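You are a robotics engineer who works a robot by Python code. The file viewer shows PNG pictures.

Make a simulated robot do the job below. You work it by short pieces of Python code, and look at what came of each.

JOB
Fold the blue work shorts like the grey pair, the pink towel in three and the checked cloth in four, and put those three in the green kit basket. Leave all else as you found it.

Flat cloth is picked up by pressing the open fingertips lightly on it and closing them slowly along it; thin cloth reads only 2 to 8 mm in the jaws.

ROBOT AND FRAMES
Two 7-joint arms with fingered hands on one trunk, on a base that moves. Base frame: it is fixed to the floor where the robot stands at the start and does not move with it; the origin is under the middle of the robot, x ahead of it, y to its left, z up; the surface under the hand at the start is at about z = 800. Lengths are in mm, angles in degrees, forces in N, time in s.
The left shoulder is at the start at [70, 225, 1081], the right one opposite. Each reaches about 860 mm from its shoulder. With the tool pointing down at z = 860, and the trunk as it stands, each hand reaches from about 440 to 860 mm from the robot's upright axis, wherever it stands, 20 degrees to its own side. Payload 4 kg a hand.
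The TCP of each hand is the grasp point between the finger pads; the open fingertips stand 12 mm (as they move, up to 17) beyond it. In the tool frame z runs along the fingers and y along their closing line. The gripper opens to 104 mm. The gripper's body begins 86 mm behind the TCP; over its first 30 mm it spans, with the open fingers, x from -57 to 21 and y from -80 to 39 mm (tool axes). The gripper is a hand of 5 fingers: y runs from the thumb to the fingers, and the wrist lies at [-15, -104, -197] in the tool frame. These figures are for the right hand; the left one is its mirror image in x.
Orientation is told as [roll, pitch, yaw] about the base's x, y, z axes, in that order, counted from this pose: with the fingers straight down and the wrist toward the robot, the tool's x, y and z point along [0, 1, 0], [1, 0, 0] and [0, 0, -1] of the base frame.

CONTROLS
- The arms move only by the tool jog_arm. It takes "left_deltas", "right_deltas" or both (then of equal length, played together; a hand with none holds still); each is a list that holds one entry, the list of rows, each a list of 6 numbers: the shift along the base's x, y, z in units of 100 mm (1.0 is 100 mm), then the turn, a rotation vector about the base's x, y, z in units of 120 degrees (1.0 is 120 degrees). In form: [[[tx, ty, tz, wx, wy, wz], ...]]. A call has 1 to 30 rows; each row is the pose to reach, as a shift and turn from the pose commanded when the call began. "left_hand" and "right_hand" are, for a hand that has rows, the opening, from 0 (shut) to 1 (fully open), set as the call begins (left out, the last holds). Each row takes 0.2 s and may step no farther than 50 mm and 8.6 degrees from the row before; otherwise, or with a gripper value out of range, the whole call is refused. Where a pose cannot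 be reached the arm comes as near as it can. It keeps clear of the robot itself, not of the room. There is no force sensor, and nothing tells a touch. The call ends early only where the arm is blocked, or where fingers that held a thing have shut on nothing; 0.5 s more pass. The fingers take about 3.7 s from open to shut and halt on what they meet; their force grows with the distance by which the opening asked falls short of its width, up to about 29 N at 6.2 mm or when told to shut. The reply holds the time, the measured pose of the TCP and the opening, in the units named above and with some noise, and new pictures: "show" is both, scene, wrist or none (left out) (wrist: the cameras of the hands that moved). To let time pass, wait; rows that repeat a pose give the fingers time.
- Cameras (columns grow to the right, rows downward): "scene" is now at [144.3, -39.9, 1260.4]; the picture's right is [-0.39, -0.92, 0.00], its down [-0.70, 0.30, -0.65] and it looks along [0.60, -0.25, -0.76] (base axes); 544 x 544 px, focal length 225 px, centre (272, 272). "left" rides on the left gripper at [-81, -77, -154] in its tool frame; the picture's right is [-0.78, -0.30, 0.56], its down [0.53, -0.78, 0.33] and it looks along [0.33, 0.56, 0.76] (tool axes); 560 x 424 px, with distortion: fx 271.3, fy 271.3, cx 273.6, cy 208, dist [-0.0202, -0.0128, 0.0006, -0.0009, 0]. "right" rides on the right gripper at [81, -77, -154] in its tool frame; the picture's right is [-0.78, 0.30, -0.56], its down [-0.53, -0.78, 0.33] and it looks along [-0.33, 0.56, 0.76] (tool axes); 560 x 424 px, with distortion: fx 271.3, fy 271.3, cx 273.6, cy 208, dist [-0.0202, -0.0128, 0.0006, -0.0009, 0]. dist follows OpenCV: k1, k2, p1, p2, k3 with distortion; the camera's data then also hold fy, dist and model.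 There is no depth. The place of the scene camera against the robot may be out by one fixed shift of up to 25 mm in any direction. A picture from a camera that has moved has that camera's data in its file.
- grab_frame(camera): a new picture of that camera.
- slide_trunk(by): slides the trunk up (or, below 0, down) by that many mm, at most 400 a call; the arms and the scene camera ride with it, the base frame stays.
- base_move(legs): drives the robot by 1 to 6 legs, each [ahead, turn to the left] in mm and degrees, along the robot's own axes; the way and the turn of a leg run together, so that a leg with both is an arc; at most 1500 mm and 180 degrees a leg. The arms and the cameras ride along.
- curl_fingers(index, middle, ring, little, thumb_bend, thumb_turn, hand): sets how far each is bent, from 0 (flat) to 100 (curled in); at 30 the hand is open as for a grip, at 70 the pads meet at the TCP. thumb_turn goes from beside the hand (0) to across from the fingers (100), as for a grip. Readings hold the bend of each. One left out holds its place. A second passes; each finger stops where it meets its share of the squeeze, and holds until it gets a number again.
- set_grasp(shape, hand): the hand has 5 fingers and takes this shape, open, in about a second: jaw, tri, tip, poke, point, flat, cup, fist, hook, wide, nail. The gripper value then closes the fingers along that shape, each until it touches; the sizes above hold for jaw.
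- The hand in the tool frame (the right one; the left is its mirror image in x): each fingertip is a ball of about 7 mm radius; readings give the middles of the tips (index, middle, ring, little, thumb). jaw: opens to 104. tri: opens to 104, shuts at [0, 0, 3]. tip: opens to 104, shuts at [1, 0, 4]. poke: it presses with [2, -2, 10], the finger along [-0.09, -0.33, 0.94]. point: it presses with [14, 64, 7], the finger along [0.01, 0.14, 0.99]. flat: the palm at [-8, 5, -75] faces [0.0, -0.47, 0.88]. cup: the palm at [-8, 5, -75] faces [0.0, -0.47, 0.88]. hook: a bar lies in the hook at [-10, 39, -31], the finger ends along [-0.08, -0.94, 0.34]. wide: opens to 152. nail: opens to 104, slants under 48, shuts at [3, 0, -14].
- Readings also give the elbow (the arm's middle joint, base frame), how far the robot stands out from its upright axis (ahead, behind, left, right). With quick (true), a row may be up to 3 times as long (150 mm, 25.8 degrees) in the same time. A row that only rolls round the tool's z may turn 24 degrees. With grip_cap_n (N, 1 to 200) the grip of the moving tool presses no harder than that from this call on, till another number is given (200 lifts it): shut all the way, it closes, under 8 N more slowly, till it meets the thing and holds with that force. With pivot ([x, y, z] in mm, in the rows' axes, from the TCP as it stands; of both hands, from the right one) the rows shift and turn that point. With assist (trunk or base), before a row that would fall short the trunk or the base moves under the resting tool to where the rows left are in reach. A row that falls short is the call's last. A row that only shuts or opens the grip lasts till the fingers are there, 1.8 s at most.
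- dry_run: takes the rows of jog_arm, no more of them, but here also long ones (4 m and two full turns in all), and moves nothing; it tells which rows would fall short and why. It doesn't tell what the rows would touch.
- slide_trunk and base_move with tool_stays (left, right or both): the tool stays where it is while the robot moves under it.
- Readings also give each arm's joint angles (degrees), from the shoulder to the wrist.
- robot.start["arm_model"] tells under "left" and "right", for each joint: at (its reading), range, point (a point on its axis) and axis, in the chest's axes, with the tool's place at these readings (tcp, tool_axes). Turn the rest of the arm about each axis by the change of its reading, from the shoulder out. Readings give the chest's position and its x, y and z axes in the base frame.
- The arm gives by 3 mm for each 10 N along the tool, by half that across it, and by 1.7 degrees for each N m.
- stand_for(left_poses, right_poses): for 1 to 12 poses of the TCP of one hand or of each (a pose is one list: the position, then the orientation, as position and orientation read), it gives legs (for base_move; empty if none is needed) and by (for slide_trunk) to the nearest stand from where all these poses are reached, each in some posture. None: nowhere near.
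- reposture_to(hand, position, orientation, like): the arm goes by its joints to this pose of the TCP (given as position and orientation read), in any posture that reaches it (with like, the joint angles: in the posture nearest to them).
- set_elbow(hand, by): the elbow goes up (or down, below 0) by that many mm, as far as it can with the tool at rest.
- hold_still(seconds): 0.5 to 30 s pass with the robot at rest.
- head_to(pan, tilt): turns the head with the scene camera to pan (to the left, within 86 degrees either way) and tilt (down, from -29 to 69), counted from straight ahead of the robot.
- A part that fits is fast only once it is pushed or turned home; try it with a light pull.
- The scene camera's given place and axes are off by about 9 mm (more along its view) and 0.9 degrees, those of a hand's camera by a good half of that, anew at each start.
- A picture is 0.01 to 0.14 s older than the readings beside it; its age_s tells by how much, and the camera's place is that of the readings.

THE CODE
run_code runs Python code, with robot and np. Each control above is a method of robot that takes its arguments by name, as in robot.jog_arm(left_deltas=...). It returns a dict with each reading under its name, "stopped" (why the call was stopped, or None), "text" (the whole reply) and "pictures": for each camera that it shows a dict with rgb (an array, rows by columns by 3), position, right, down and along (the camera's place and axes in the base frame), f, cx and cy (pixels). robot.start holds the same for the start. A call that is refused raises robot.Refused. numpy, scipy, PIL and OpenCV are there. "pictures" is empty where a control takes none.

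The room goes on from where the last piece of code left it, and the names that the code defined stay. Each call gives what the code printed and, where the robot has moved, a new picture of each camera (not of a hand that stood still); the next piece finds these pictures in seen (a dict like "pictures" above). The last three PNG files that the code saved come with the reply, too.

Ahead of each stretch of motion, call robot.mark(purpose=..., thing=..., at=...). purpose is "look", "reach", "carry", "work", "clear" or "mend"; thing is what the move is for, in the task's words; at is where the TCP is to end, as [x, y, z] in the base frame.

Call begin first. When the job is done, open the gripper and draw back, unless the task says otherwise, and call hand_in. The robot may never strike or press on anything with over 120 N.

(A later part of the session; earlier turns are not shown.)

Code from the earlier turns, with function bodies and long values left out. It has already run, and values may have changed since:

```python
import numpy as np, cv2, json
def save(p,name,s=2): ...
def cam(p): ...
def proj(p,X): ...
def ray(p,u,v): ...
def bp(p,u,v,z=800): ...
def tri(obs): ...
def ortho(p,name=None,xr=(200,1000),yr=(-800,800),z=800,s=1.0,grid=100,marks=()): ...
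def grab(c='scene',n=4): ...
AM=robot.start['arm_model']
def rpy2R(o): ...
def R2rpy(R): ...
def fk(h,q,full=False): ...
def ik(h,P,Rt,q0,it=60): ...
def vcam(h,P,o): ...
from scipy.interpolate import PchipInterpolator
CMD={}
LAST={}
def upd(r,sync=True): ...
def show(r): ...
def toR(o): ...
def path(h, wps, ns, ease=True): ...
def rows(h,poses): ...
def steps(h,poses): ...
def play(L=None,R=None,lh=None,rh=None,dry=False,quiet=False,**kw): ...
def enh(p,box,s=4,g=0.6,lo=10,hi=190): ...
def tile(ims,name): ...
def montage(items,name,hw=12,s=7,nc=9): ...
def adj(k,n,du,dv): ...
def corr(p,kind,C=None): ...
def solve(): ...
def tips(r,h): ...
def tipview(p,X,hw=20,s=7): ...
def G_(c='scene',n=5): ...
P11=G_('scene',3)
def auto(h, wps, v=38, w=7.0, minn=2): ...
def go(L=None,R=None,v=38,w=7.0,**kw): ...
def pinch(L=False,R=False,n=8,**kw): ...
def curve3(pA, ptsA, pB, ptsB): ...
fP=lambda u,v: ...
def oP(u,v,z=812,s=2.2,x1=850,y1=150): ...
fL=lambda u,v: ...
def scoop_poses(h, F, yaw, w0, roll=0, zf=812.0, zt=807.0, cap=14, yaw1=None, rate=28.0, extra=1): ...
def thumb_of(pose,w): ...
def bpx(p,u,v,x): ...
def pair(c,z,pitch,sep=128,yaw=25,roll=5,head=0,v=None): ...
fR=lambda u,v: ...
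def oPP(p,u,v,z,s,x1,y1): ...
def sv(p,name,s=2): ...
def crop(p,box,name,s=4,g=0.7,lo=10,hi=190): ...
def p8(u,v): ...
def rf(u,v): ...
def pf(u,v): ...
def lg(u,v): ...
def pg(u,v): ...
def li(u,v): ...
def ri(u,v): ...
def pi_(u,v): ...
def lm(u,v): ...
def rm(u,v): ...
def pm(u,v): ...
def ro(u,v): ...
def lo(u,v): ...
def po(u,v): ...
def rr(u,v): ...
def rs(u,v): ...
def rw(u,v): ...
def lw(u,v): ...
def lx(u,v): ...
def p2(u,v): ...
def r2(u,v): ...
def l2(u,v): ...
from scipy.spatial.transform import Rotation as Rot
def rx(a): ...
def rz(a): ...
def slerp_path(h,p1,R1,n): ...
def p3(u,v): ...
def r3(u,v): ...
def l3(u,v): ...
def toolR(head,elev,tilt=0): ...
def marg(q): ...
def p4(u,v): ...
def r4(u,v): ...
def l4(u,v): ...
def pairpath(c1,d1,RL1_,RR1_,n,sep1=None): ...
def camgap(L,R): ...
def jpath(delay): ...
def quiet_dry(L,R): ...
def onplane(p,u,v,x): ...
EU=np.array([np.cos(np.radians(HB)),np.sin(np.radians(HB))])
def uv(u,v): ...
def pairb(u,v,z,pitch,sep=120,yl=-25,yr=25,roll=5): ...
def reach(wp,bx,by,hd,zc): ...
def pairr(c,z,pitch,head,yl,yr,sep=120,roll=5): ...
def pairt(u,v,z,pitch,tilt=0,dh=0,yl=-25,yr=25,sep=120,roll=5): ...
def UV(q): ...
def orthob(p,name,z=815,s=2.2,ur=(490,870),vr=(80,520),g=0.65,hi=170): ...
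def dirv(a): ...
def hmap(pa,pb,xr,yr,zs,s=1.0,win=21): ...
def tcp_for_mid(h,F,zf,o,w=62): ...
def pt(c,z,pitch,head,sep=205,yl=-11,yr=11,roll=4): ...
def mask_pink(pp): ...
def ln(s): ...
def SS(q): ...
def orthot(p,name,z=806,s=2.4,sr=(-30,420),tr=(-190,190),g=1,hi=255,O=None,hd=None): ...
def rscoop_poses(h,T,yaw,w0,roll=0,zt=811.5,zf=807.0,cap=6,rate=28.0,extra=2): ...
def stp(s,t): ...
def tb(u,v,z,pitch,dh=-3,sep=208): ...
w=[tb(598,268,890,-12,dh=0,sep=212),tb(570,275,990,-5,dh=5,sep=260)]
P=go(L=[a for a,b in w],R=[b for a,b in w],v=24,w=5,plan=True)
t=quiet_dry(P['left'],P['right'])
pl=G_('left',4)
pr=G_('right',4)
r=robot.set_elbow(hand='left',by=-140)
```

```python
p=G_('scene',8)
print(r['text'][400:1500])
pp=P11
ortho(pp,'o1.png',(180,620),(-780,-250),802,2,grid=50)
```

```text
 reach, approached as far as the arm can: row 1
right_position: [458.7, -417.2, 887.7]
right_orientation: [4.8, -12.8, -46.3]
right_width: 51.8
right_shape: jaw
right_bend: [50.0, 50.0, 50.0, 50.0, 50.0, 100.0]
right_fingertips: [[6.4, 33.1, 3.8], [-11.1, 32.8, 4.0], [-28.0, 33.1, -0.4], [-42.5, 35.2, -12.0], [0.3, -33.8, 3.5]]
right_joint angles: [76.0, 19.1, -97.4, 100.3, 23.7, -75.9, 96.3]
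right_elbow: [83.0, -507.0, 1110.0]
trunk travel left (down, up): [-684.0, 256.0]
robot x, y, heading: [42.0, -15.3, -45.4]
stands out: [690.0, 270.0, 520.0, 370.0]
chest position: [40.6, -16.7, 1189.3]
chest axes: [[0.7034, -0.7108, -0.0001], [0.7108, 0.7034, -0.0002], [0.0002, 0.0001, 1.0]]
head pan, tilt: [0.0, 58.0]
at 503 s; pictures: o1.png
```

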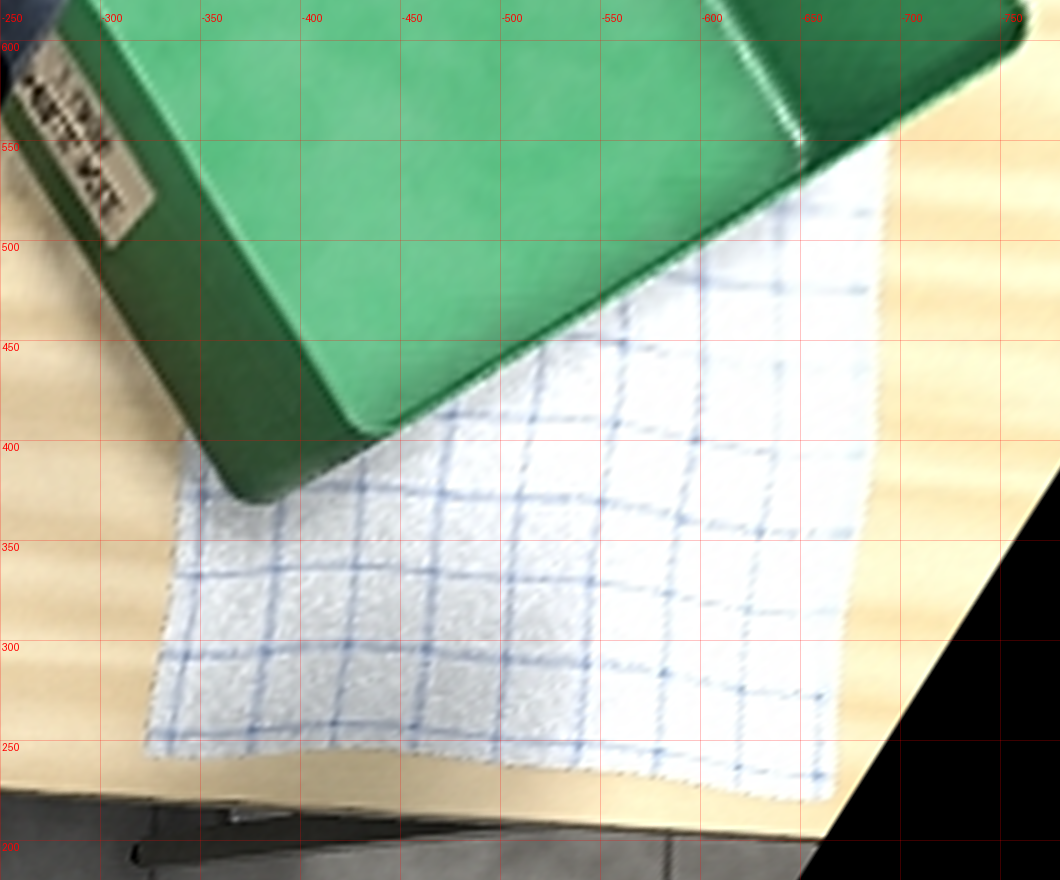

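```python
def ikb(h,pos,o,seed):
    ch=np.array(LAST['chest position']); hd=LAST['robot x, y, heading'][2]; Q=rz(hd)
    q,e=ik(h,Q.T@(np.array(pos,float)-ch),Q.T@rpy2R(o),seed,it=150); return np.round(q),round(e,1)
def fkb(h,q):
    ch=np.array(LAST['chest position']); hd=LAST['robot x, y, heading'][2]; Q=rz(hd)
    P_,R__,pts,axs=fk(h,q,True); return Q@P_+ch,Q@R__,pts@Q.T+ch
print(np.array(AM['left']['range']).tolist(),np.array(AM['right']['range']).tolist())
print(fkb('left',LAST['left_joint angles'])[0])
for o in ([-3,0,-45],[-3,0,-60],[-3,0,-30]):
    for z in (812,980):
        q,e=ikb('left',[270,-353,z],o,[70,10,-65,105,60,-70,20]); print('L',o,z,q,e,np.round(fkb('left',q)[2][3]))
for o in ([0,0,32.5],[0,-10,32.5]):
    for u_ in (640,680):
        q,e=ikb('right',[*uv(u_,100),880],o,[60,30,-75,80,40,-50,60]); print('R',o,u_,q,e,np.round(fkb('right',q)[2][3]))
```

```text
[[-66.0, 170.0], [-23.0, 147.0], [-147.0, 147.0], [2.0, 144.0], [-164.0, 164.0], [-115.0, 115.0], [-172.0, 172.0]] [[-66.0, 170.0], [-23.0, 147.0], [-147.0, 147.0], [2.0, 144.0], [-164.0, 164.0], [-115.0, 115.0], [-172.0, 172.0]]
[ 637.67331717 -307.8393856   880.33689965]
L [-3, 0, -45] 812 [  42.    9.  -82.  110.    7. -100.   85.] 0.0 [429. -44. 947.]
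L [-3, 0, -45] 980 [  75.    6.  -81.  120.   42. -112.  101.] 0.2 [ 485. -126. 1107.]
L [-3, 0, -60] 812 [ 44.  14. -82. 113.  11. -89.  74.] 0.2 [453. -28. 958.]
L [-3, 0, -60] 980 [  64.    9.  -72.  123.   35. -108.   78.] 0.1 [ 483.  -98. 1051.]
L [-3, 0, -30] 812 [  40.    4.  -81.  106.    4. -110.   96.] 0.0 [403. -59. 938.]
L [-3, 0, -30] 980 [  85.    2.  -89.  116.   53. -113.  122.] 0.2 [ 475. -149. 1161.]
R [0, 0, 32.5] 640 [ 72.  27. -80.  71.  99. -57. -43.] 0.1 [  38. -523. 1099.]
R [0, 0, 32.5] 680 [ 73.  21. -77.  57. 101. -61. -52.] 0.0 [  71. -510. 1102.]
R [0, -10, 32.5] 640 [ 68.  31. -77.  72. 107. -51. -51.] 0.0 [  12. -527. 1084.]
R [0, -10, 32.5] 680 [ 69.  25. -73.  59. 109. -57. -59.] 0.2 [  45. -516. 1085.]
at 503 s; pictures: none, as the robot has not moved
```

```python
Wg=uv(665,101)
Rw=[([*uv(600,160),945],[3,-10,-35]),([*uv(665,98),945],[0,-5,32.5])]
for oL in ([-5,-35,-68],[-5,-40,-55],[-5,-45,-45],[-15,-35,-55],[5,-35,-68]):
    Lw=[([*uv(600,375),935],[-5,-27,-68]),([*uv(540,390),1000],oL)]
    P=go(L=Lw,R=Rw,plan=True); print(oL,len(P['left']),quiet_dry(P['left'],P['right']),round(camgap(P['left'],P['right'])))
    q=np.array(LAST['left_joint angles'])
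    for pos,Rm in P['left']:
        q,e=ikb('left',pos,R2rpy(Rm),q)
    print('   ',q,e)
```

```text
[-5, -35, -68] 12 every row is in reach 132
    [ 121.   70. -144.  118.  151.   17.  -53.] 0.2
[-5, -40, -55] 12 every row is in reach 132
    [ 118.   67. -145.  125.  157.   42.  -55.] 0.3
[-5, -45, -45] 12 every row is in reach 132
    [ 112.   61. -143.  128.  158.   62.  -53.] 0.0
[-15, -35, -55] 12 every row is in reach 132
    [ 118.   71. -142.  120.  156.   24.  -50.] 0.1
[5, -35, -68] 12 every row is in reach 132
    [ 121.   67. -145.  123.  162.   31.  -68.] 3.1
at 503 s; pictures: scene
```

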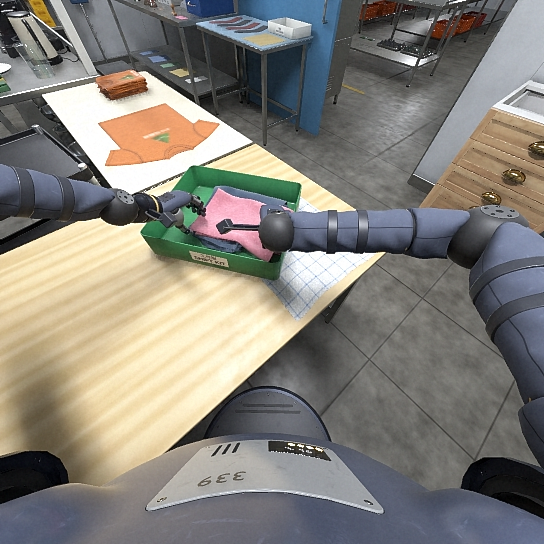

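```python
qa=np.array([121,70,-144,118,151,17,-53.])
tgtL=[285,-345,965]; oT=[-3,-12,-55]
qb,e=ikb('left',tgtL,oT,[60,12,-75,120,30,-100,78]); print(qb,e)
for s_ in np.linspace(0,1,9):
    P_,R__,pts=fkb('left',qa+(qb-qa)*s_); print(round(s_,2),np.round(P_),np.round(R2rpy(R__)),'cam',np.round(P_+R__@[-81,-77,-154]),'elb',np.round(pts[3]))
```

```text
[  62.   12.  -81.  129.   18. -109.   85.] 0.2
0.0 [ 614. -248. 1001.] [ -5. -35. -69.] cam [ 495. -127. 1088.] elb [ 548.  225. 1239.]
0.12 [ 498. -274.  976.] [-11. -26. -88.] cam [ 442. -133. 1092.] elb [ 563.  182. 1242.]
0.25 [ 407. -258.  939.] [ -16.  -13. -103.] cam [ 396. -139. 1087.] elb [ 574.  137. 1233.]
0.38 [ 353. -230.  904.] [ -17.    1. -113.] cam [ 351. -150. 1076.] elb [ 579.   92. 1215.]
0.5 [ 330. -217.  878.] [ -12.   14. -116.] cam [ 304. -165. 1059.] elb [ 577.   48. 1189.]
0.62 [ 319. -231.  868.] [  -3.   19. -109.] cam [ 257. -187. 1042.] elb [ 568.    7. 1155.]
0.75 [ 307. -268.  878.] [  7.  14. -96.] cam [ 212. -219. 1035.] elb [ 550.  -28. 1117.]
0.88 [ 293. -312.  910.] [  9.   1. -78.] cam [ 177. -261. 1052.] elb [ 523.  -57. 1078.]
1.0 [ 286. -344.  960.] [ -3. -12. -55.] cam [ 164. -299. 1099.] elb [ 489.  -80. 1039.]
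at 503 s; pictures: none, as the robot has not moved
```

```python
Lw=[([*uv(600,375),935],[-5,-27,-68]),([*uv(540,390),1000],[-5,-35,-68])]
robot.mark(purpose='clear',thing='pink towel',at=[round(x) for x in uv(540,390)]+[1000])
r=go(L=Lw,R=Rw,rh=0.42)
print([l for l in r['text'].split('\n') if 'reach' in l])
upd(r)
robot.mark(purpose='reach',thing='checked cloth',at=[270,-353,812])
try:
    r=robot.reposture_to(hand='left',position=[280,-345,950],orientation=[-3,-12,-55],like=[60,12,-81,127,18,-105,83]); upd(r); show(r)
except robot.Refused as e: print('refused',e)
p=G_('scene',6); pl=G_('left',4); pr=G_('right',4)
```

```text
t 506.3 stopped None chest [40.8, -16.9, 1186.0] base [42.0, -15.3, -45.4]
  left [619.1, -246.6, 999.9] [-5.1, -35.1, -67.8] w 52.2 q [123.6, 69.0, -147.0, 117.9, 149.9, 18.2, -50.3] elb [548.0, 223.0, 1243.0]
  right [441.1, -507.5, 944.8] [0.1, -5.0, 32.3] w 42.8 q [83.5, 28.3, -88.3, 67.8, 115.4, -55.2, -48.5] elb [41.0, -534.0, 1153.0]
[]
t 509.8 stopped None chest [40.4, -17.1, 1189.9] base [42.0, -15.3, -45.4]
  left [279.8, -344.7, 950.4] [-3.2, -11.7, -54.9] w 52.2 q [60.2, 11.6, -82.1, 128.6, 15.6, -108.1, 85.0] elb [484.0, -78.0, 1030.0]
  right [440.0, -508.1, 944.6] [0.1, -5.0, 32.2] w 42.8 q [82.7, 28.4, -87.6, 67.9, 114.6, -55.2, -48.4] elb [40.0, -534.0, 1153.0]
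at 510 s; pictures: scene, right, left
```

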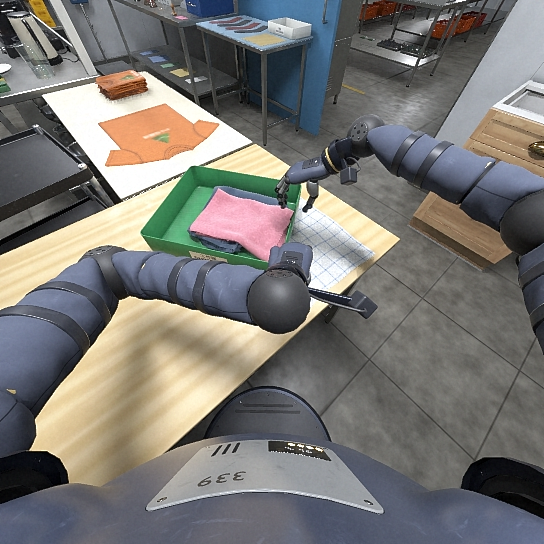

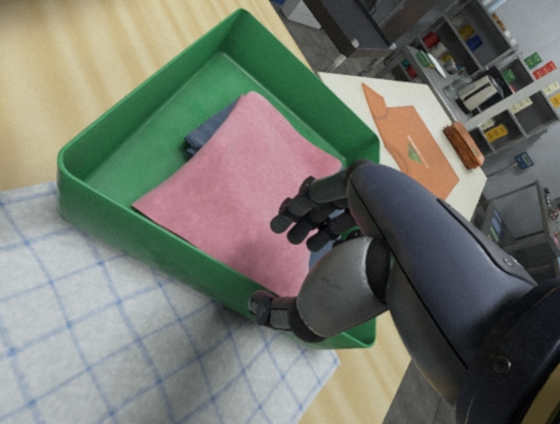

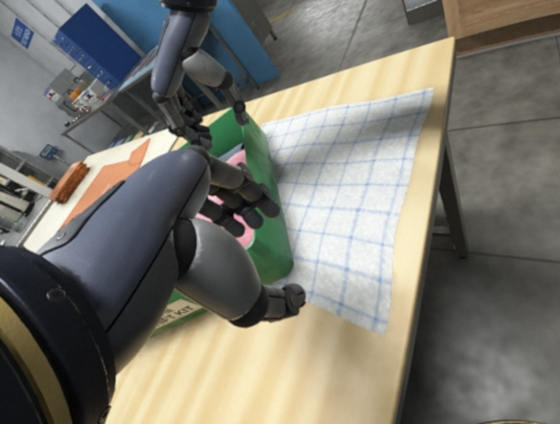

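```python
print('FR',np.round(bp(pr,339,365,802)),'NL',np.round(bp(pl,386,335,802)),'NR',np.round(bp(pl,433,88,802)))
ortho(pl,'l.png',(200,400),(-470,-270),802,5,grid=25)
orthob(pr,'r.png',z=890,ur=(490,780),vr=(20,260),s=3.5,g=0.9,hi=220)
print(UV(tips(r,'right')[1]),UV(tips(r,'right')[4]))
```

```text
FR [ 552. -694.  802.] NL [ 241. -325.  802.] NR [ 221. -664.  802.]
[676. 127. 943.] [664.  68. 940.]
at 510 s; pictures: l.png, r.png
```

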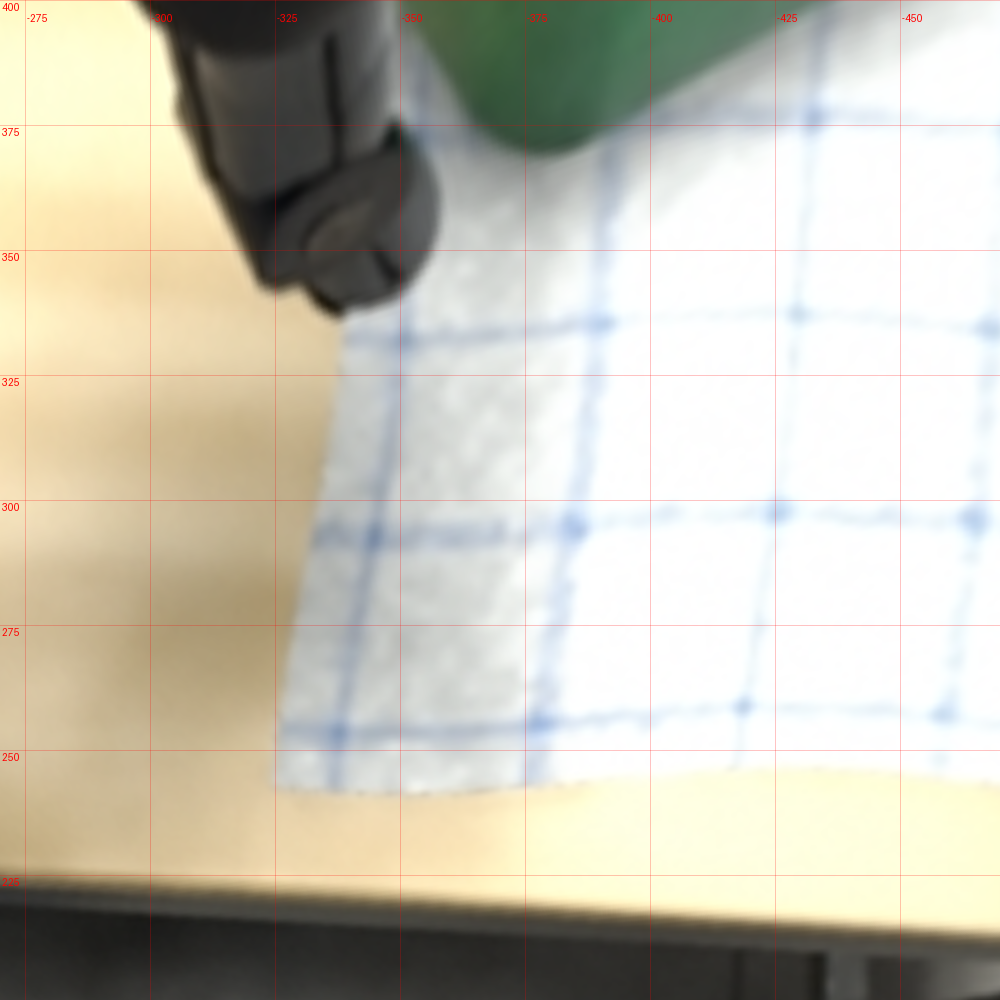

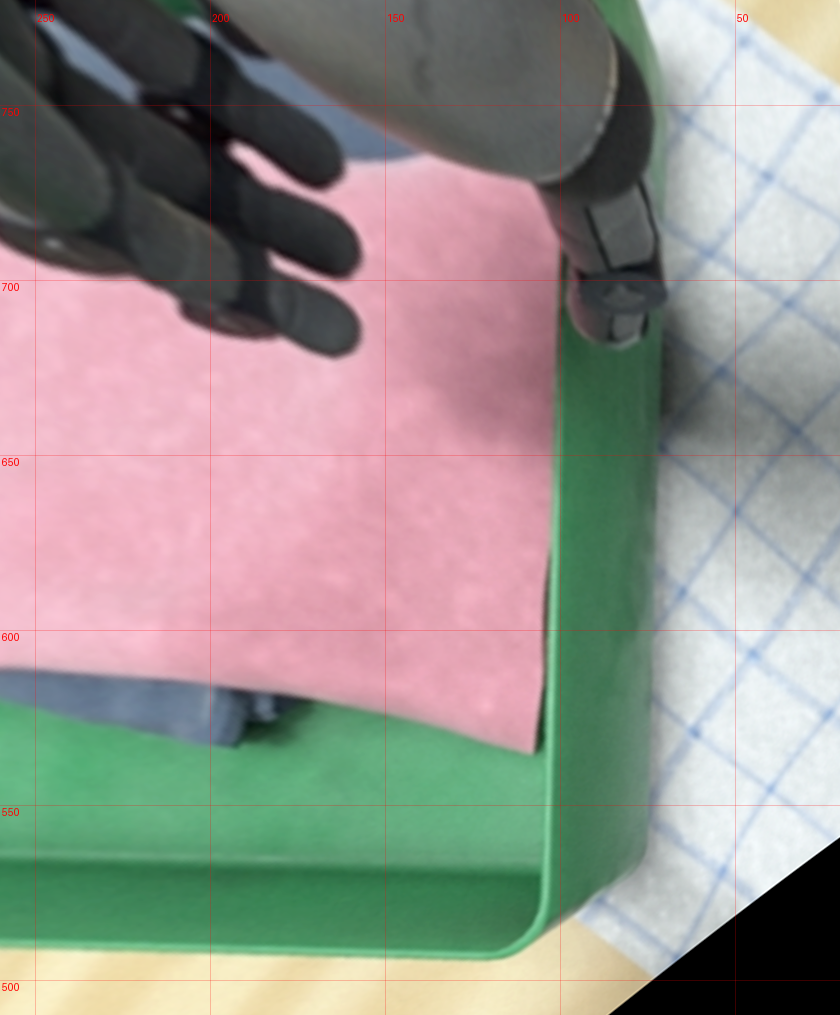

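```python
NL=np.array([241.5,-325.]); gL=NL+dirv(-48)*36
oL=[-3,0,-48]; oR=[0,0,32.5]; gR=uv(668,101.5)
Lw=[([*gL,835],oL,28),([*gL,810],oL,8)]; Rw=[([*gR,900],oR,28),([*gR,874],oR,8)]
P=go(L=Lw,R=Rw,plan=True); t=quiet_dry(P['left'],P['right']); print(t,len(P['left']))
if 'every row' in t:
    robot.mark(purpose='reach',thing='checked cloth',at=[round(gL[0]),round(gL[1]),810])
    r=play(P['left'],P['right'],lh=0.37)
    print(np.round(tips(r,'left')))
    pl=G_('left',3); pr=G_('right',3)
    crop(pl,(200,170,400,350),'l.png',4,g=0.9,lo=10,hi=255); crop(pr,(150,150,380,380),'r.png',4,g=0.9,lo=10,hi=220)
```

```text
every row is in reach 7
t 511.6 stopped None chest [40.3, -16.4, 1189.2] base [42.0, -15.3, -45.4]
  left [265.9, -352.8, 812.4] [-3.0, -0.5, -48.0] w 37.8 q [49.2, 9.9, -88.5, 111.2, 12.2, -97.3, 90.6] elb [451.0, -59.0, 975.0]
  right [444.6, -508.5, 874.3] [-0.2, -0.2, 32.7] w 42.8 q [78.0, 23.4, -90.0, 61.0, 111.1, -53.8, -51.5] elb [64.0, -520.0, 1125.0]
[[ 278. -377.  809.]
 [ 291. -365.  809.]
 [ 304. -354.  811.]
 [ 318. -345.  822.]
 [ 248. -334.  809.]]
at 512 s; pictures: scene, right, left, l.png, r.png
```

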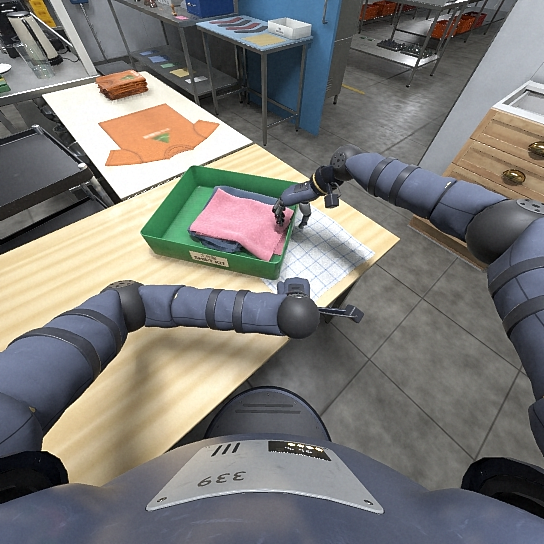

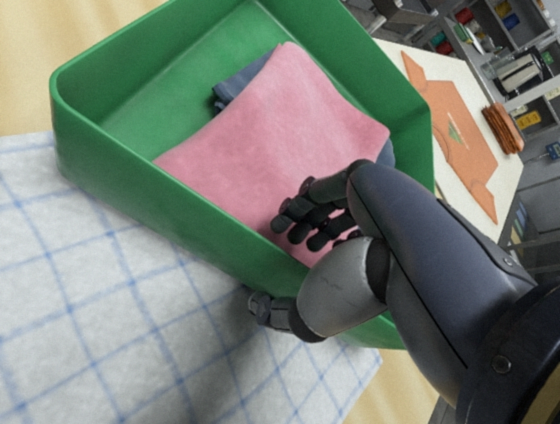

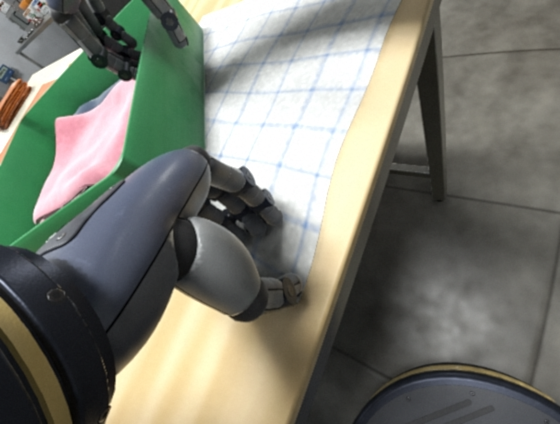

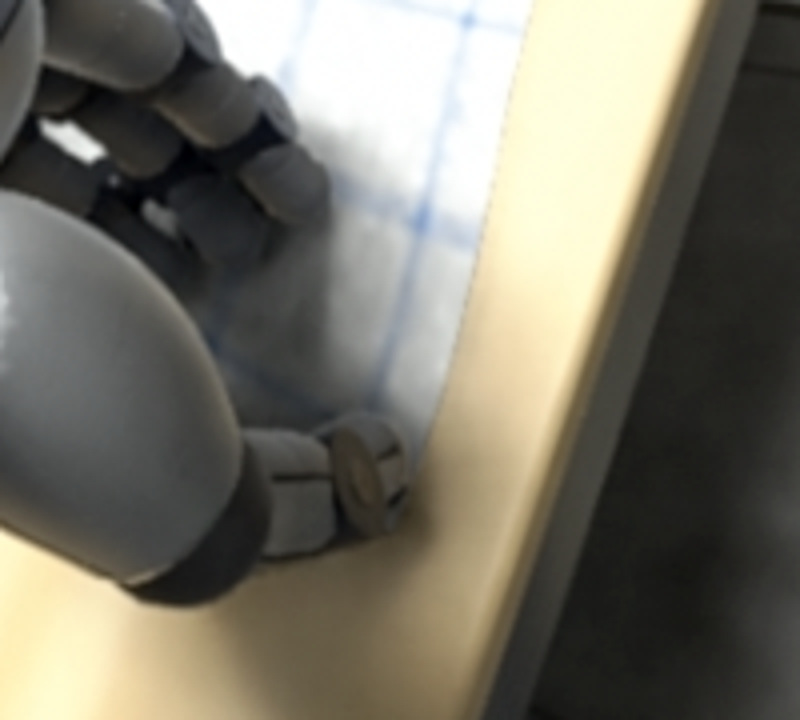

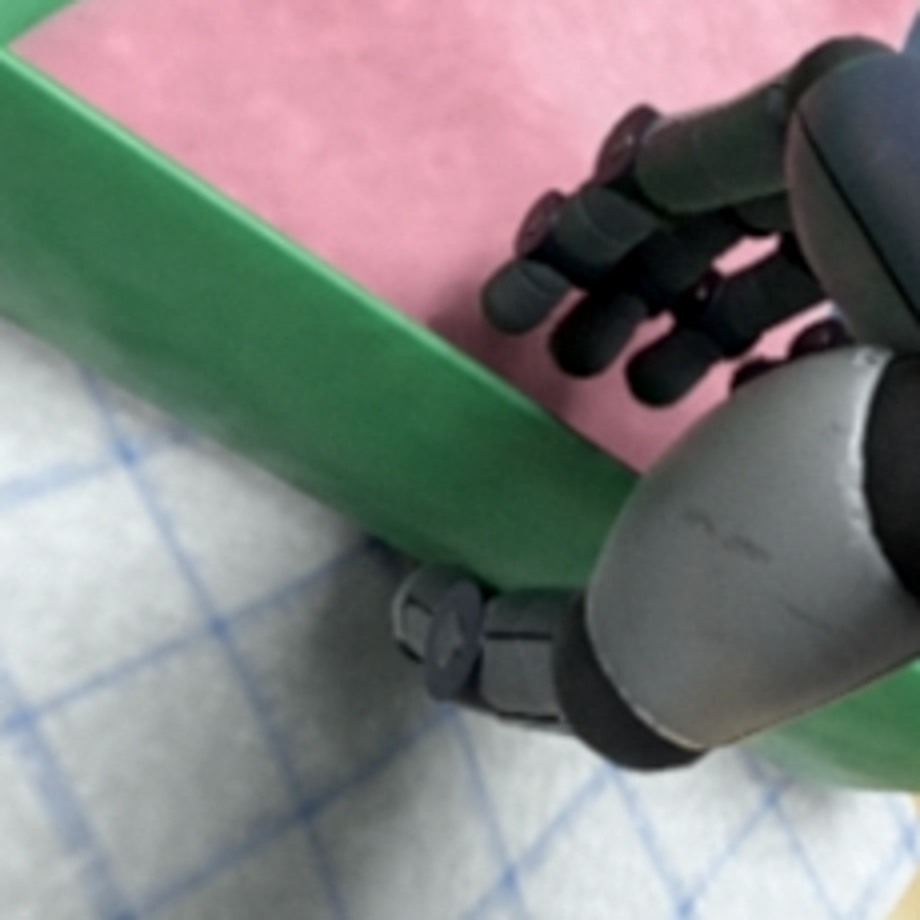

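```python
pos,Rm=CMD['left']; d3=np.array([*dirv(-48),0])
SL=[(pos+d3*min(17,2.8*k),Rm) for k in range(0,10)]
r=play(SL,[CMD['right']]*10,lh=0.0,rh=0.0)
print(r['left_fingertips'],r['right_fingertips'])
pl=G_('left',3); pr=G_('right',3)
crop(pl,(200,170,400,350),'l.png',4,g=0.9,lo=10,hi=255)
```

```text
t 516.0 stopped None chest [40.3, -16.7, 1189.0] base [42.0, -15.3, -45.4]
  left [276.2, -364.5, 810.5] [-2.9, -0.3, -48.0] w 0.0 q [49.8, 9.9, -87.4, 108.8, 13.2, -95.2, 89.1] elb [453.0, -61.0, 978.0]
  right [444.1, -508.5, 874.0] [-0.1, -0.2, 33.1] w 0.0 q [78.0, 23.3, -89.9, 60.8, 111.3, -54.1, -51.9] elb [64.0, -520.1, 1124.0]
[[-4.7, -4.5, 0.8], [10.6, 11.6, 1.9], [27.7, 2.2, -0.2], [41.6, 4.9, -12.7], [4.5, 6.4, -0.2]] [[6.3, 0.9, 4.2], [-12.5, 3.3, 1.3], [-28.1, 1.7, 1.5], [-42.8, 2.4, -11.0], [-0.3, -9.1, 2.5]]
at 516 s; pictures: scene, right, left, l.png
```

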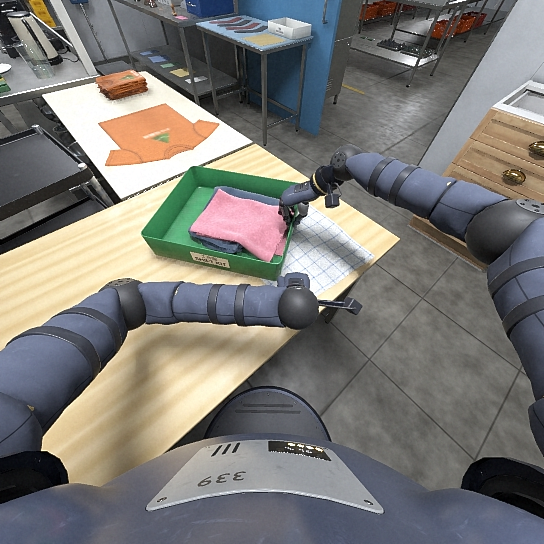

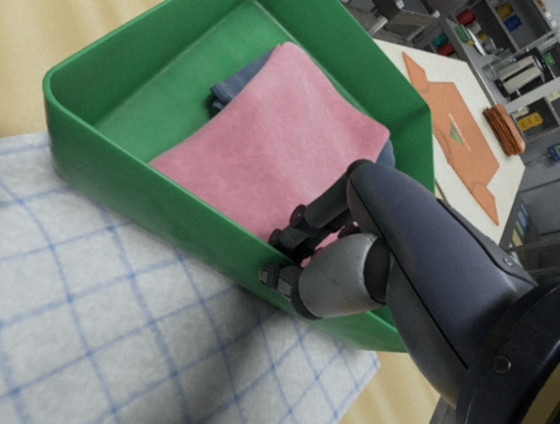

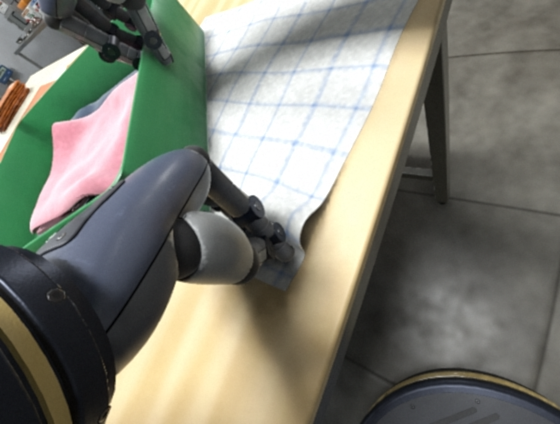

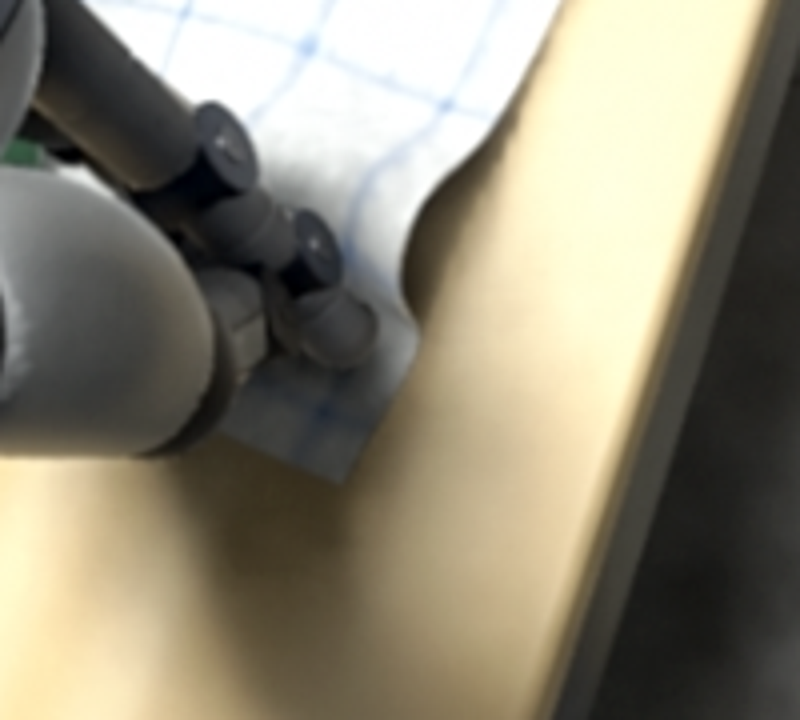

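```python
print(np.round(bp(pl,286,291,802)))
robot.mark(purpose='mend',thing='checked cloth',at=[275,-365,828])
pos,Rm=CMD['left']
Lp_=[(pos+np.array([0,0,dz]),Rm) for dz in (6,14,22,26,26,26,26,26,26)]
r=play(Lp_[:2],None,quiet=True)
r=play(Lp_[2:],None,lh=0.55)
pl=G_('left',4)
ortho(pl,'l.png',(200,400),(-490,-290),802,5,grid=25)
```

```text
[ 262. -340.  802.]
t 518.6 stopped None chest [40.5, -17.0, 1189.0] base [42.0, -15.3, -45.4]
  left [276.8, -365.3, 835.8] [-3.0, -0.2, -48.0] w 59.0 q [51.2, 9.5, -85.0, 111.1, 15.3, -98.5, 87.9] elb [455.0, -67.0, 984.0]
  right [444.2, -508.7, 873.9] [-0.1, -0.2, 33.1] w 0.0 q [78.0, 23.3, -89.9, 60.8, 111.3, -54.2, -51.9] elb [64.0, -520.1, 1124.0]
at 519 s; pictures: scene, left, l.png
```

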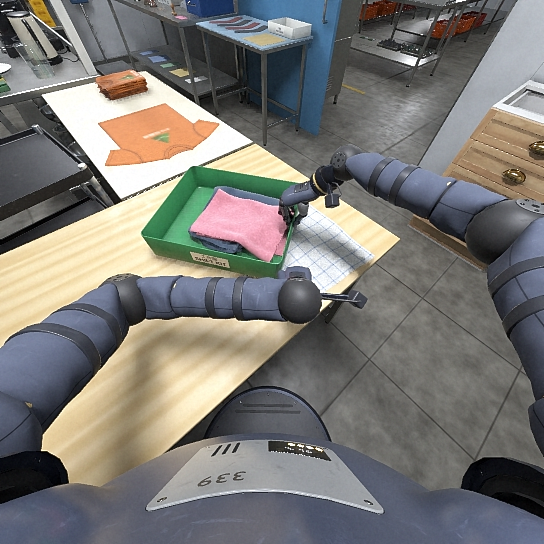

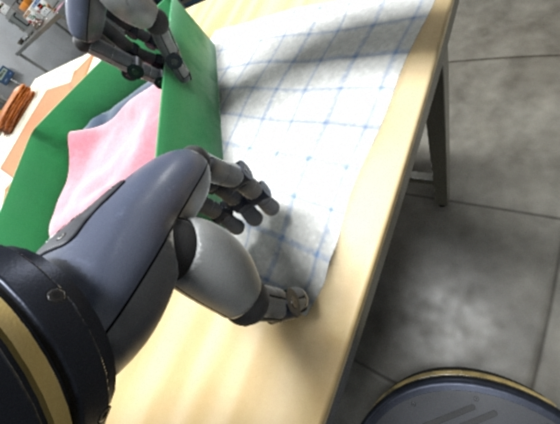

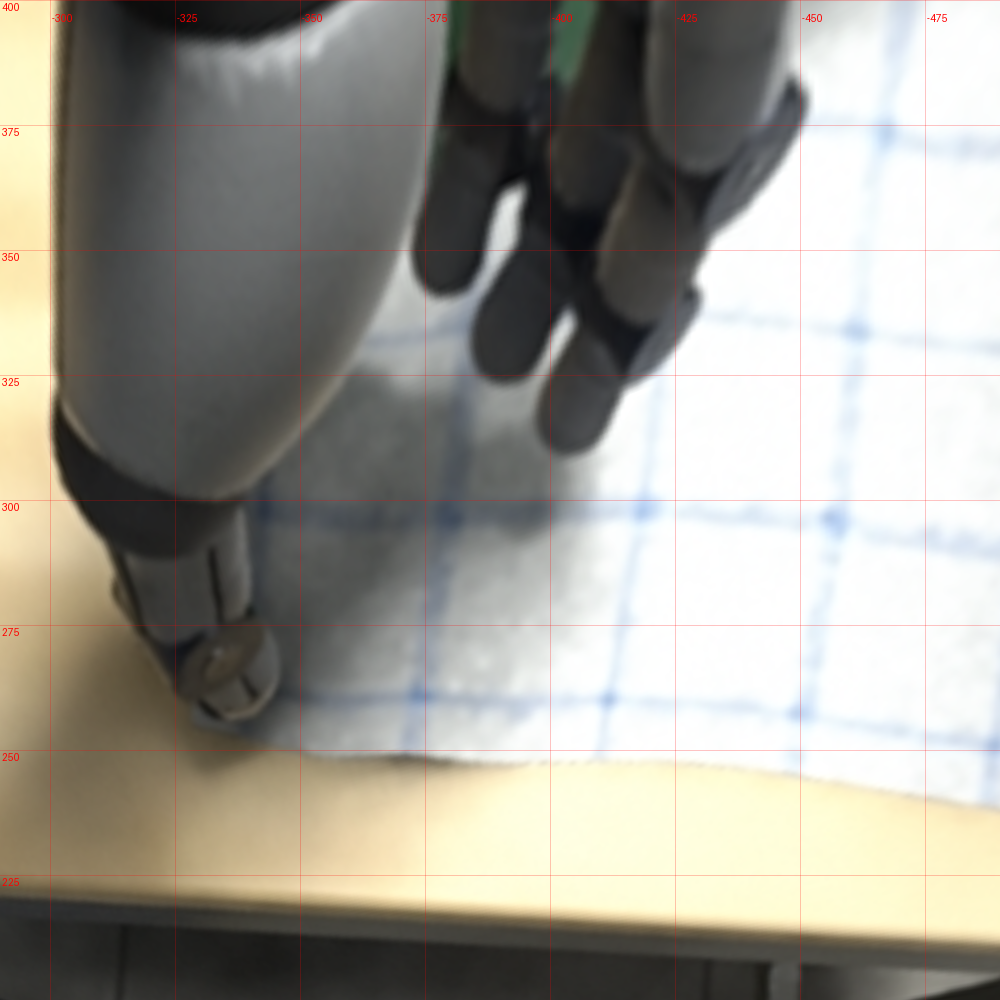

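```python
BASK0=CMD['right']
def basket_tilt(deg):
    Q=Rot.from_rotvec(np.array([EU[0],EU[1],0])*np.radians(-deg)).as_matrix(); pv=np.array([*uv(668,492),801.])
    return (pv+Q@(BASK0[0]-pv),Q@BASK0[1])
Rrows=[basket_tilt(a) for a in (0.3,0.9,1.7,2.5,3.0,3.2)]
oL=[-3,-1.5,-57]; gL=np.array([258.5,-338.])+dirv(-57)*37
P=go(L=[([*gL,822],oL,8),([*gL,809],oL,5)],plan=True); print(len(P['left']))
robot.mark(purpose='work',thing='green kit basket',at=[round(float(x)) for x in Rrows[-1][0]])
r=play(P['left'],Rrows)
print(np.round(tips(r,'left')),r['right_fingertips'])
robot.mark(purpose='reach',thing='checked cloth',at=[round(gL[0]),round(gL[1]),809])
r=pinch(L=True,n=11)
pl=G_('left',3); p=G_('scene',4)
crop(pl,(200,170,400,350),'l.png',4,g=0.9,lo=10,hi=255); crop(p,(130,150,410,330),'s.png',4,g=0.9,lo=10,hi=255)
```

```text
5
t 520.3 stopped None chest [40.4, -16.7, 1189.4] base [42.0, -15.3, -45.4]
  left [278.7, -370.1, 812.4] [-3.1, -1.6, -57.1] w 56.9 q [51.8, 12.7, -88.6, 109.9, 14.6, -87.5, 83.0] elb [468.0, -53.0, 988.0]
  right [448.7, -506.2, 894.2] [-0.1, 3.0, 32.9] w 0.0 q [82.0, 21.6, -92.8, 60.5, 111.1, -56.3, -48.2] elb [75.0, -518.0, 1145.0]
[[ 293. -404.  809.]
 [ 307. -394.  809.]
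 [ 320. -385.  812.]
 [ 336. -378.  822.]
 [ 260. -339.  809.]] [[6.3, 0.9, 4.2], [-11.8, 2.9, 2.2], [-28.0, 2.4, 0.3], [-42.8, 2.4, -11.0], [-0.3, -9.1, 2.5]]
t 525.0 stopped None chest [40.4, -16.6, 1189.3] base [42.0, -15.3, -45.4]
  left [278.9, -370.0, 812.6] [-3.0, -2.1, -57.1] w 0.0 q [51.8, 12.8, -88.8, 110.1, 13.9, -87.6, 83.2] elb [468.0, -53.0, 988.0]
  right [448.3, -506.2, 894.7] [0.0, 3.0, 32.9] w 0.0 q [82.0, 21.7, -92.7, 60.6, 111.2, -56.3, -48.1] elb [75.0, -518.0, 1145.0]
left [[-7.7, 3.0, 3.4], [10.0, 2.3, 4.8], [26.6, -0.2, 0.5], [42.2, 2.3, -13.2], [0.7, -7.5, 3.2]]
at 525 s; pictures: scene, right, left, l.png, s.png
```

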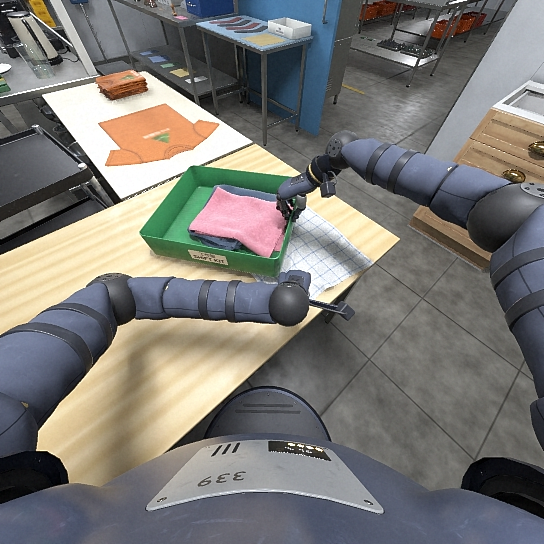

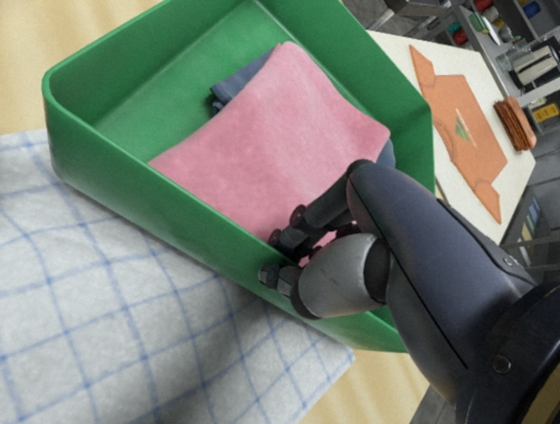

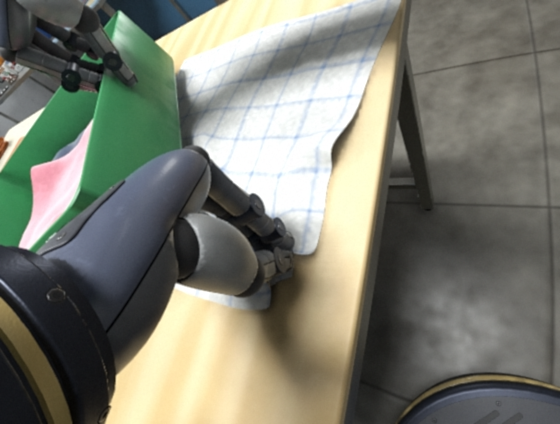

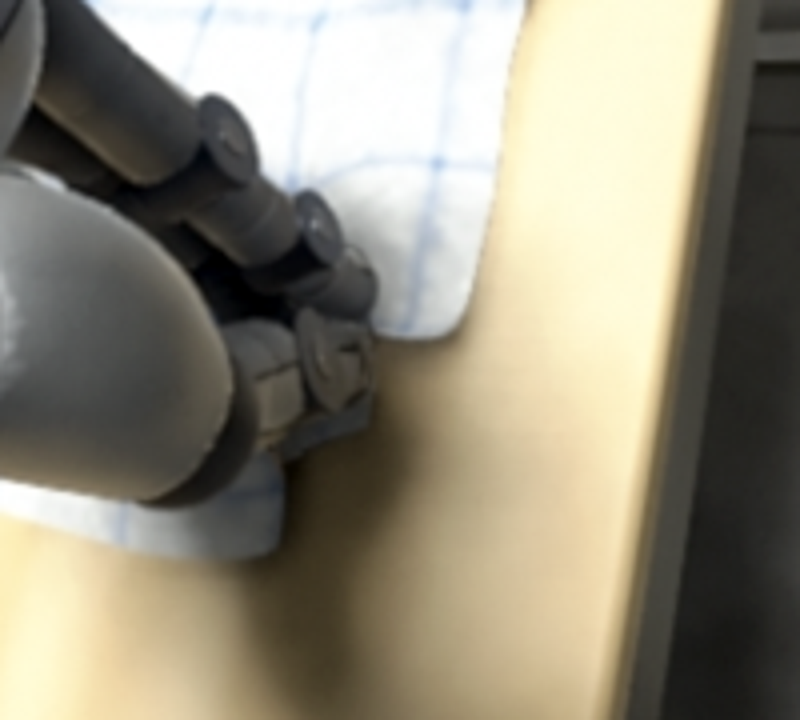

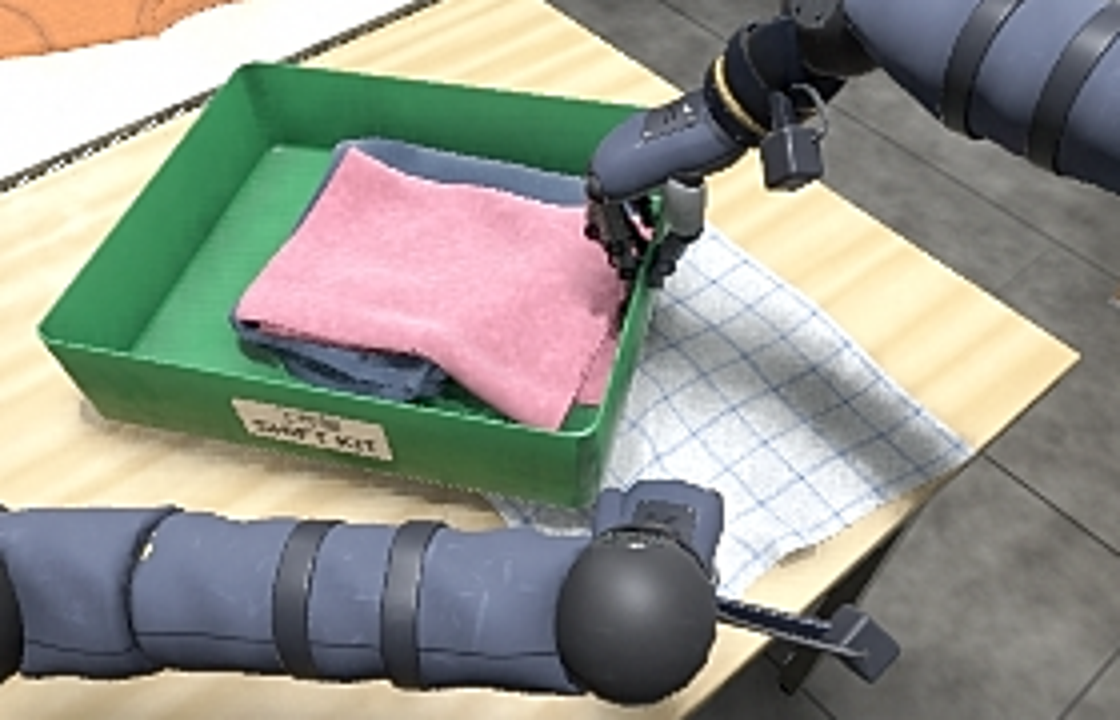

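```python
from scipy.interpolate import CubicSpline
def simdrag(way,Lr=282):
    way=np.array(way,float); tt=np.r_[0,np.cumsum(np.linalg.norm(np.diff(way,axis=0),axis=1))]
    pts=PchipInterpolator(tt,way)(np.arange(0,tt[-1],2.0))
    rear=way[0]+dirv(-48)*Lr; out=[]
    for i,pt_ in enumerate(pts):
        d=rear-pt_; d/=np.linalg.norm(d); rear=pt_+d*Lr
        if i%40==0 or i==len(pts)-1:
            a=np.degrees(np.arctan2(d[1],d[0])); nl=pt_-d*55
            cs=[nl+dirv(a-45)*338,nl+d*478,nl+dirv(a+45)*338]
            print(np.round(pt_),round(a),'NR',np.round(cs[0]),'FR',np.round(cs[1]),'u',round(cs[1]@EU[:2]),'FL',np.round(cs[2]),'u',round(cs[2]@EU[:2]))
way=[(279,-370),(290,-295),(370,-170),(480,-20),(550,110),(560,220)]
simdrag(way)
yaws=[-57,-68,-88,-100,-105,-100]; pit=[-1.5,-10,-20,-20,-15,-10]; zs=[812,826,832,832,830,828]
Lw=[([*a,z],[-3,pp_,y_]) for a,z,pp_,y_ in zip(way,zs,pit,yaws)][1:]
P=go(L=Lw,v=24,plan=True); print(len(P['left']),quiet_dry(P['left'],None))
q=np.array(LAST['left_joint angles'])
for i,(pos,Rm) in enumerate(P['left']):
    q,e=ikb('left',pos,R2rpy(Rm),q)
    if i%4==0: print(np.round(pos),q,e,np.round(fkb('left',q)[2][3]))
```

```text
[ 279. -370.] -48 NR [ 225. -667.] FR [ 562. -684.] u 879 FL [ 580. -347.] u 604
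[ 291. -291.] -59 NR [ 179. -571.] FR [ 506. -655.] u 825 FL [ 590. -328.] u 594
[ 330. -223.] -72 NR [ 158. -470.] FR [ 458. -626.] u 774 FL [ 613. -326.] u 604
[ 379. -157.] -85 NR [ 158. -362.] FR [ 418. -578.] u 712 FL [ 634. -318.] u 609
[428. -93.] -95 NR [ 175. -257.] FR [ 394. -515.] u 646 FL [ 651. -296.] u 599
[475. -29.] -102 NR [ 202. -159.] FR [ 386. -442.] u 581 FL [ 670. -258.] u 578
[520.  40.] -107 NR [237. -65.] FR [ 394. -364.] u 519 FL [ 693. -207.] u 547
[550. 112.] -109 NR [265.  14.] FR [ 416. -289.] u 467 FL [ 718. -139.] u 503
[559. 191.] -106 NR [280.  78.] FR [ 446. -217.] u 422 FL [740. -51.] u 440
[560. 220.] -104 NR [283. 100.] FR [ 456. -190.] u 406 FL [746. -17.] u 416
28 every row is in reach
[ 280. -353.  813.] [ 51.  16. -90. 114.  12. -87.  83.] 0.0 [477. -37. 986.]
[ 306. -257.  829.] [ 51.  40. -99. 135.  -3. -71.  80.] 0.0 [ 533.   84. 1020.]
[ 368. -173.  832.] [  51.   70. -103.  138.  -19.  -32.   79.] 0.0 [ 535.  234. 1103.]
[426. -96. 832.] [ 40.  89. -91. 132. -67.  -4. 122.] 0.3 [ 496.  312. 1169.]
code3:26: RuntimeWarning: divide by zero encountered in scalar divide
  dq*=min(1,15/np.abs(dq).max())
[481. -18. 832.] [-64. 141. -30. 120. -98. -67. 170.] 0.9 [ 566.   77. 1284.]
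[537.  70. 831.] [ -64.  138.  -42.  110. -107.  -74.  170.] 19.5 [ 568.   98. 1280.]
[557. 161. 829.] [ -64.  132.  -51.  102. -112.  -79.  170.] 24.0 [ 568.  133. 1270.]
at 525 s; pictures: scene
```

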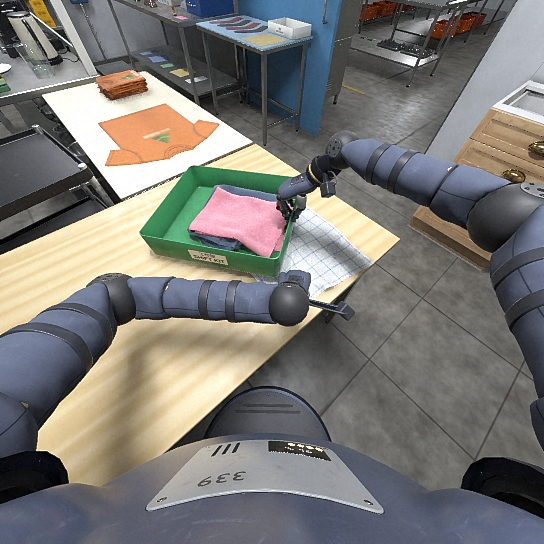

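```python
way=[(279,-370),(288,-290),(350,-160),(430,-20),(510,120),(570,230)]
simdrag(way)
for yaws,pit in (([-57,-62,-70,-75,-75,-72],[-1.5,-3,-3,0,0,0]),([-57,-60,-62,-62,-62,-60],[-1.5,-5,-8,-8,-5,-5])):
    zs=[812,822,824,824,824,824]
    Lw=[([*a,z],[-3,pp_,y_]) for a,z,pp_,y_ in zip(way,zs,pit,yaws)][1:]
    P=go(L=Lw,v=24,plan=True); print(len(P['left']),quiet_dry(P['left'],None))
    q=np.array(LAST['left_joint angles'])
    for i,(pos,Rm) in enumerate(P['left']):
        q,e=ikb('left',pos,R2rpy(Rm),q)
        if i%4==0 or i==len(P['left'])-1: print(np.round(pos),q,e,np.round(fkb('left',q)[2][3]))
```

```text
[ 279. -370.] -48 NR [ 225. -667.] FR [ 562. -684.] u 879 FL [ 580. -347.] u 604
[ 288. -290.] -59 NR [ 178. -571.] FR [ 506. -653.] u 823 FL [ 588. -325.] u 590
[ 317. -217.] -71 NR [ 152. -469.] FR [ 456. -617.] u 765 FL [ 604. -312.] u 588
[ 357. -146.] -82 NR [ 146. -362.] FR [ 416. -565.] u 700 FL [ 620. -295.] u 582
[397. -77.] -91 NR [ 155. -257.] FR [ 391. -500.] u 631 FL [ 633. -264.] u 563
[437.  -8.] -98 NR [ 175. -157.] FR [ 379. -427.] u 564 FL [ 649. -223.] u 536
[477.  62.] -103 NR [202. -63.] FR [ 380. -350.] u 500 FL [ 668. -172.] u 504
[516. 131.] -107 NR [234.  26.] FR [ 392. -273.] u 440 FL [ 690. -115.] u 468
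[555. 202.] -110 NR [267. 110.] FR [ 410. -196.] u 386 FL [716. -53.] u 430
[570. 230.] -111 NR [281. 143.] FR [ 419. -166.] u 365 FL [728. -27.] u 414
29 left hand would fall short: row 11, 12, 13, 14, 15, 16, 17, 18 (row 11: joint 4 at its end (1 is at the should
[ 279. -357.  812.] [ 51.  15. -89. 113.  14. -88.  83.] 0.2 [474. -41. 986.]
[ 292. -275.  822.] [ 50.  28. -93. 130.  10. -87.  83.] 0.0 [509.  25. 995.]
[ 336. -185.  824.] [ 50.  51. -97. 142.   6. -73.  78.] 0.0 [ 542.  142. 1044.]
[ 383. -100.  824.] [-12.  67. -32. 142.  22. -50.  41.] 17.4 [ 454.  311. 1050.]
[431. -19. 824.] [-27. 105. -33. 142. -15. -26.  91.] 0.6 [ 513.  283. 1249.]
[478.  63. 824.] [ 19. 111. -80. 133. -59.  -6. 127.] 0.2 [ 453.  334. 1285.]
[525. 148. 824.] [  74.  122. -118.  119.  -55.   25.  111.] 0.0 [ 346.  406. 1224.]
[570. 230. 824.] [  83.  126. -120.  103.  -47.   41.   98.] 0.0 [ 321.  414. 1201.]
29 left hand would fall short: row 10, 11, 12, 13, 14, 15, 16, 17, 18, 19, 20, 21, 22, 23, 24, 25, 26 (row 10: jo
[ 279. -357.  812.] [ 51.  15. -89. 113.  13. -88.  84.] 0.2 [474. -41. 986.]
[ 292. -275.  822.] [ 49.  28. -94. 130.   5. -90.  86.] 0.0 [506.  27. 991.]
[ 336. -185.  824.] [ 27.  49. -79. 142.  -6. -78.  72.] 3.8 [494. 180. 985.]
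[ 383. -100.  824.] [-21.  65. -32. 142.  -3. -46.  60.] 26.0 [ 433.  325. 1044.]
[431. -19. 824.] [-46. 107. -27. 142. -46. -45. 125.] 9.6 [ 529.  261. 1238.]
[478.  63. 824.] [-35. 119. -50. 135. -69. -46. 153.] 0.0 [ 527.  232. 1302.]
[525. 148. 824.] [-22. 118. -68. 124. -89. -44. 170.] 11.0 [ 505.  261. 1315.]
[570. 230. 824.] [-13. 114. -81. 115. -93. -47. 170.] 46.0 [ 490.  288. 1302.]
at 525 s; pictures: scene
```

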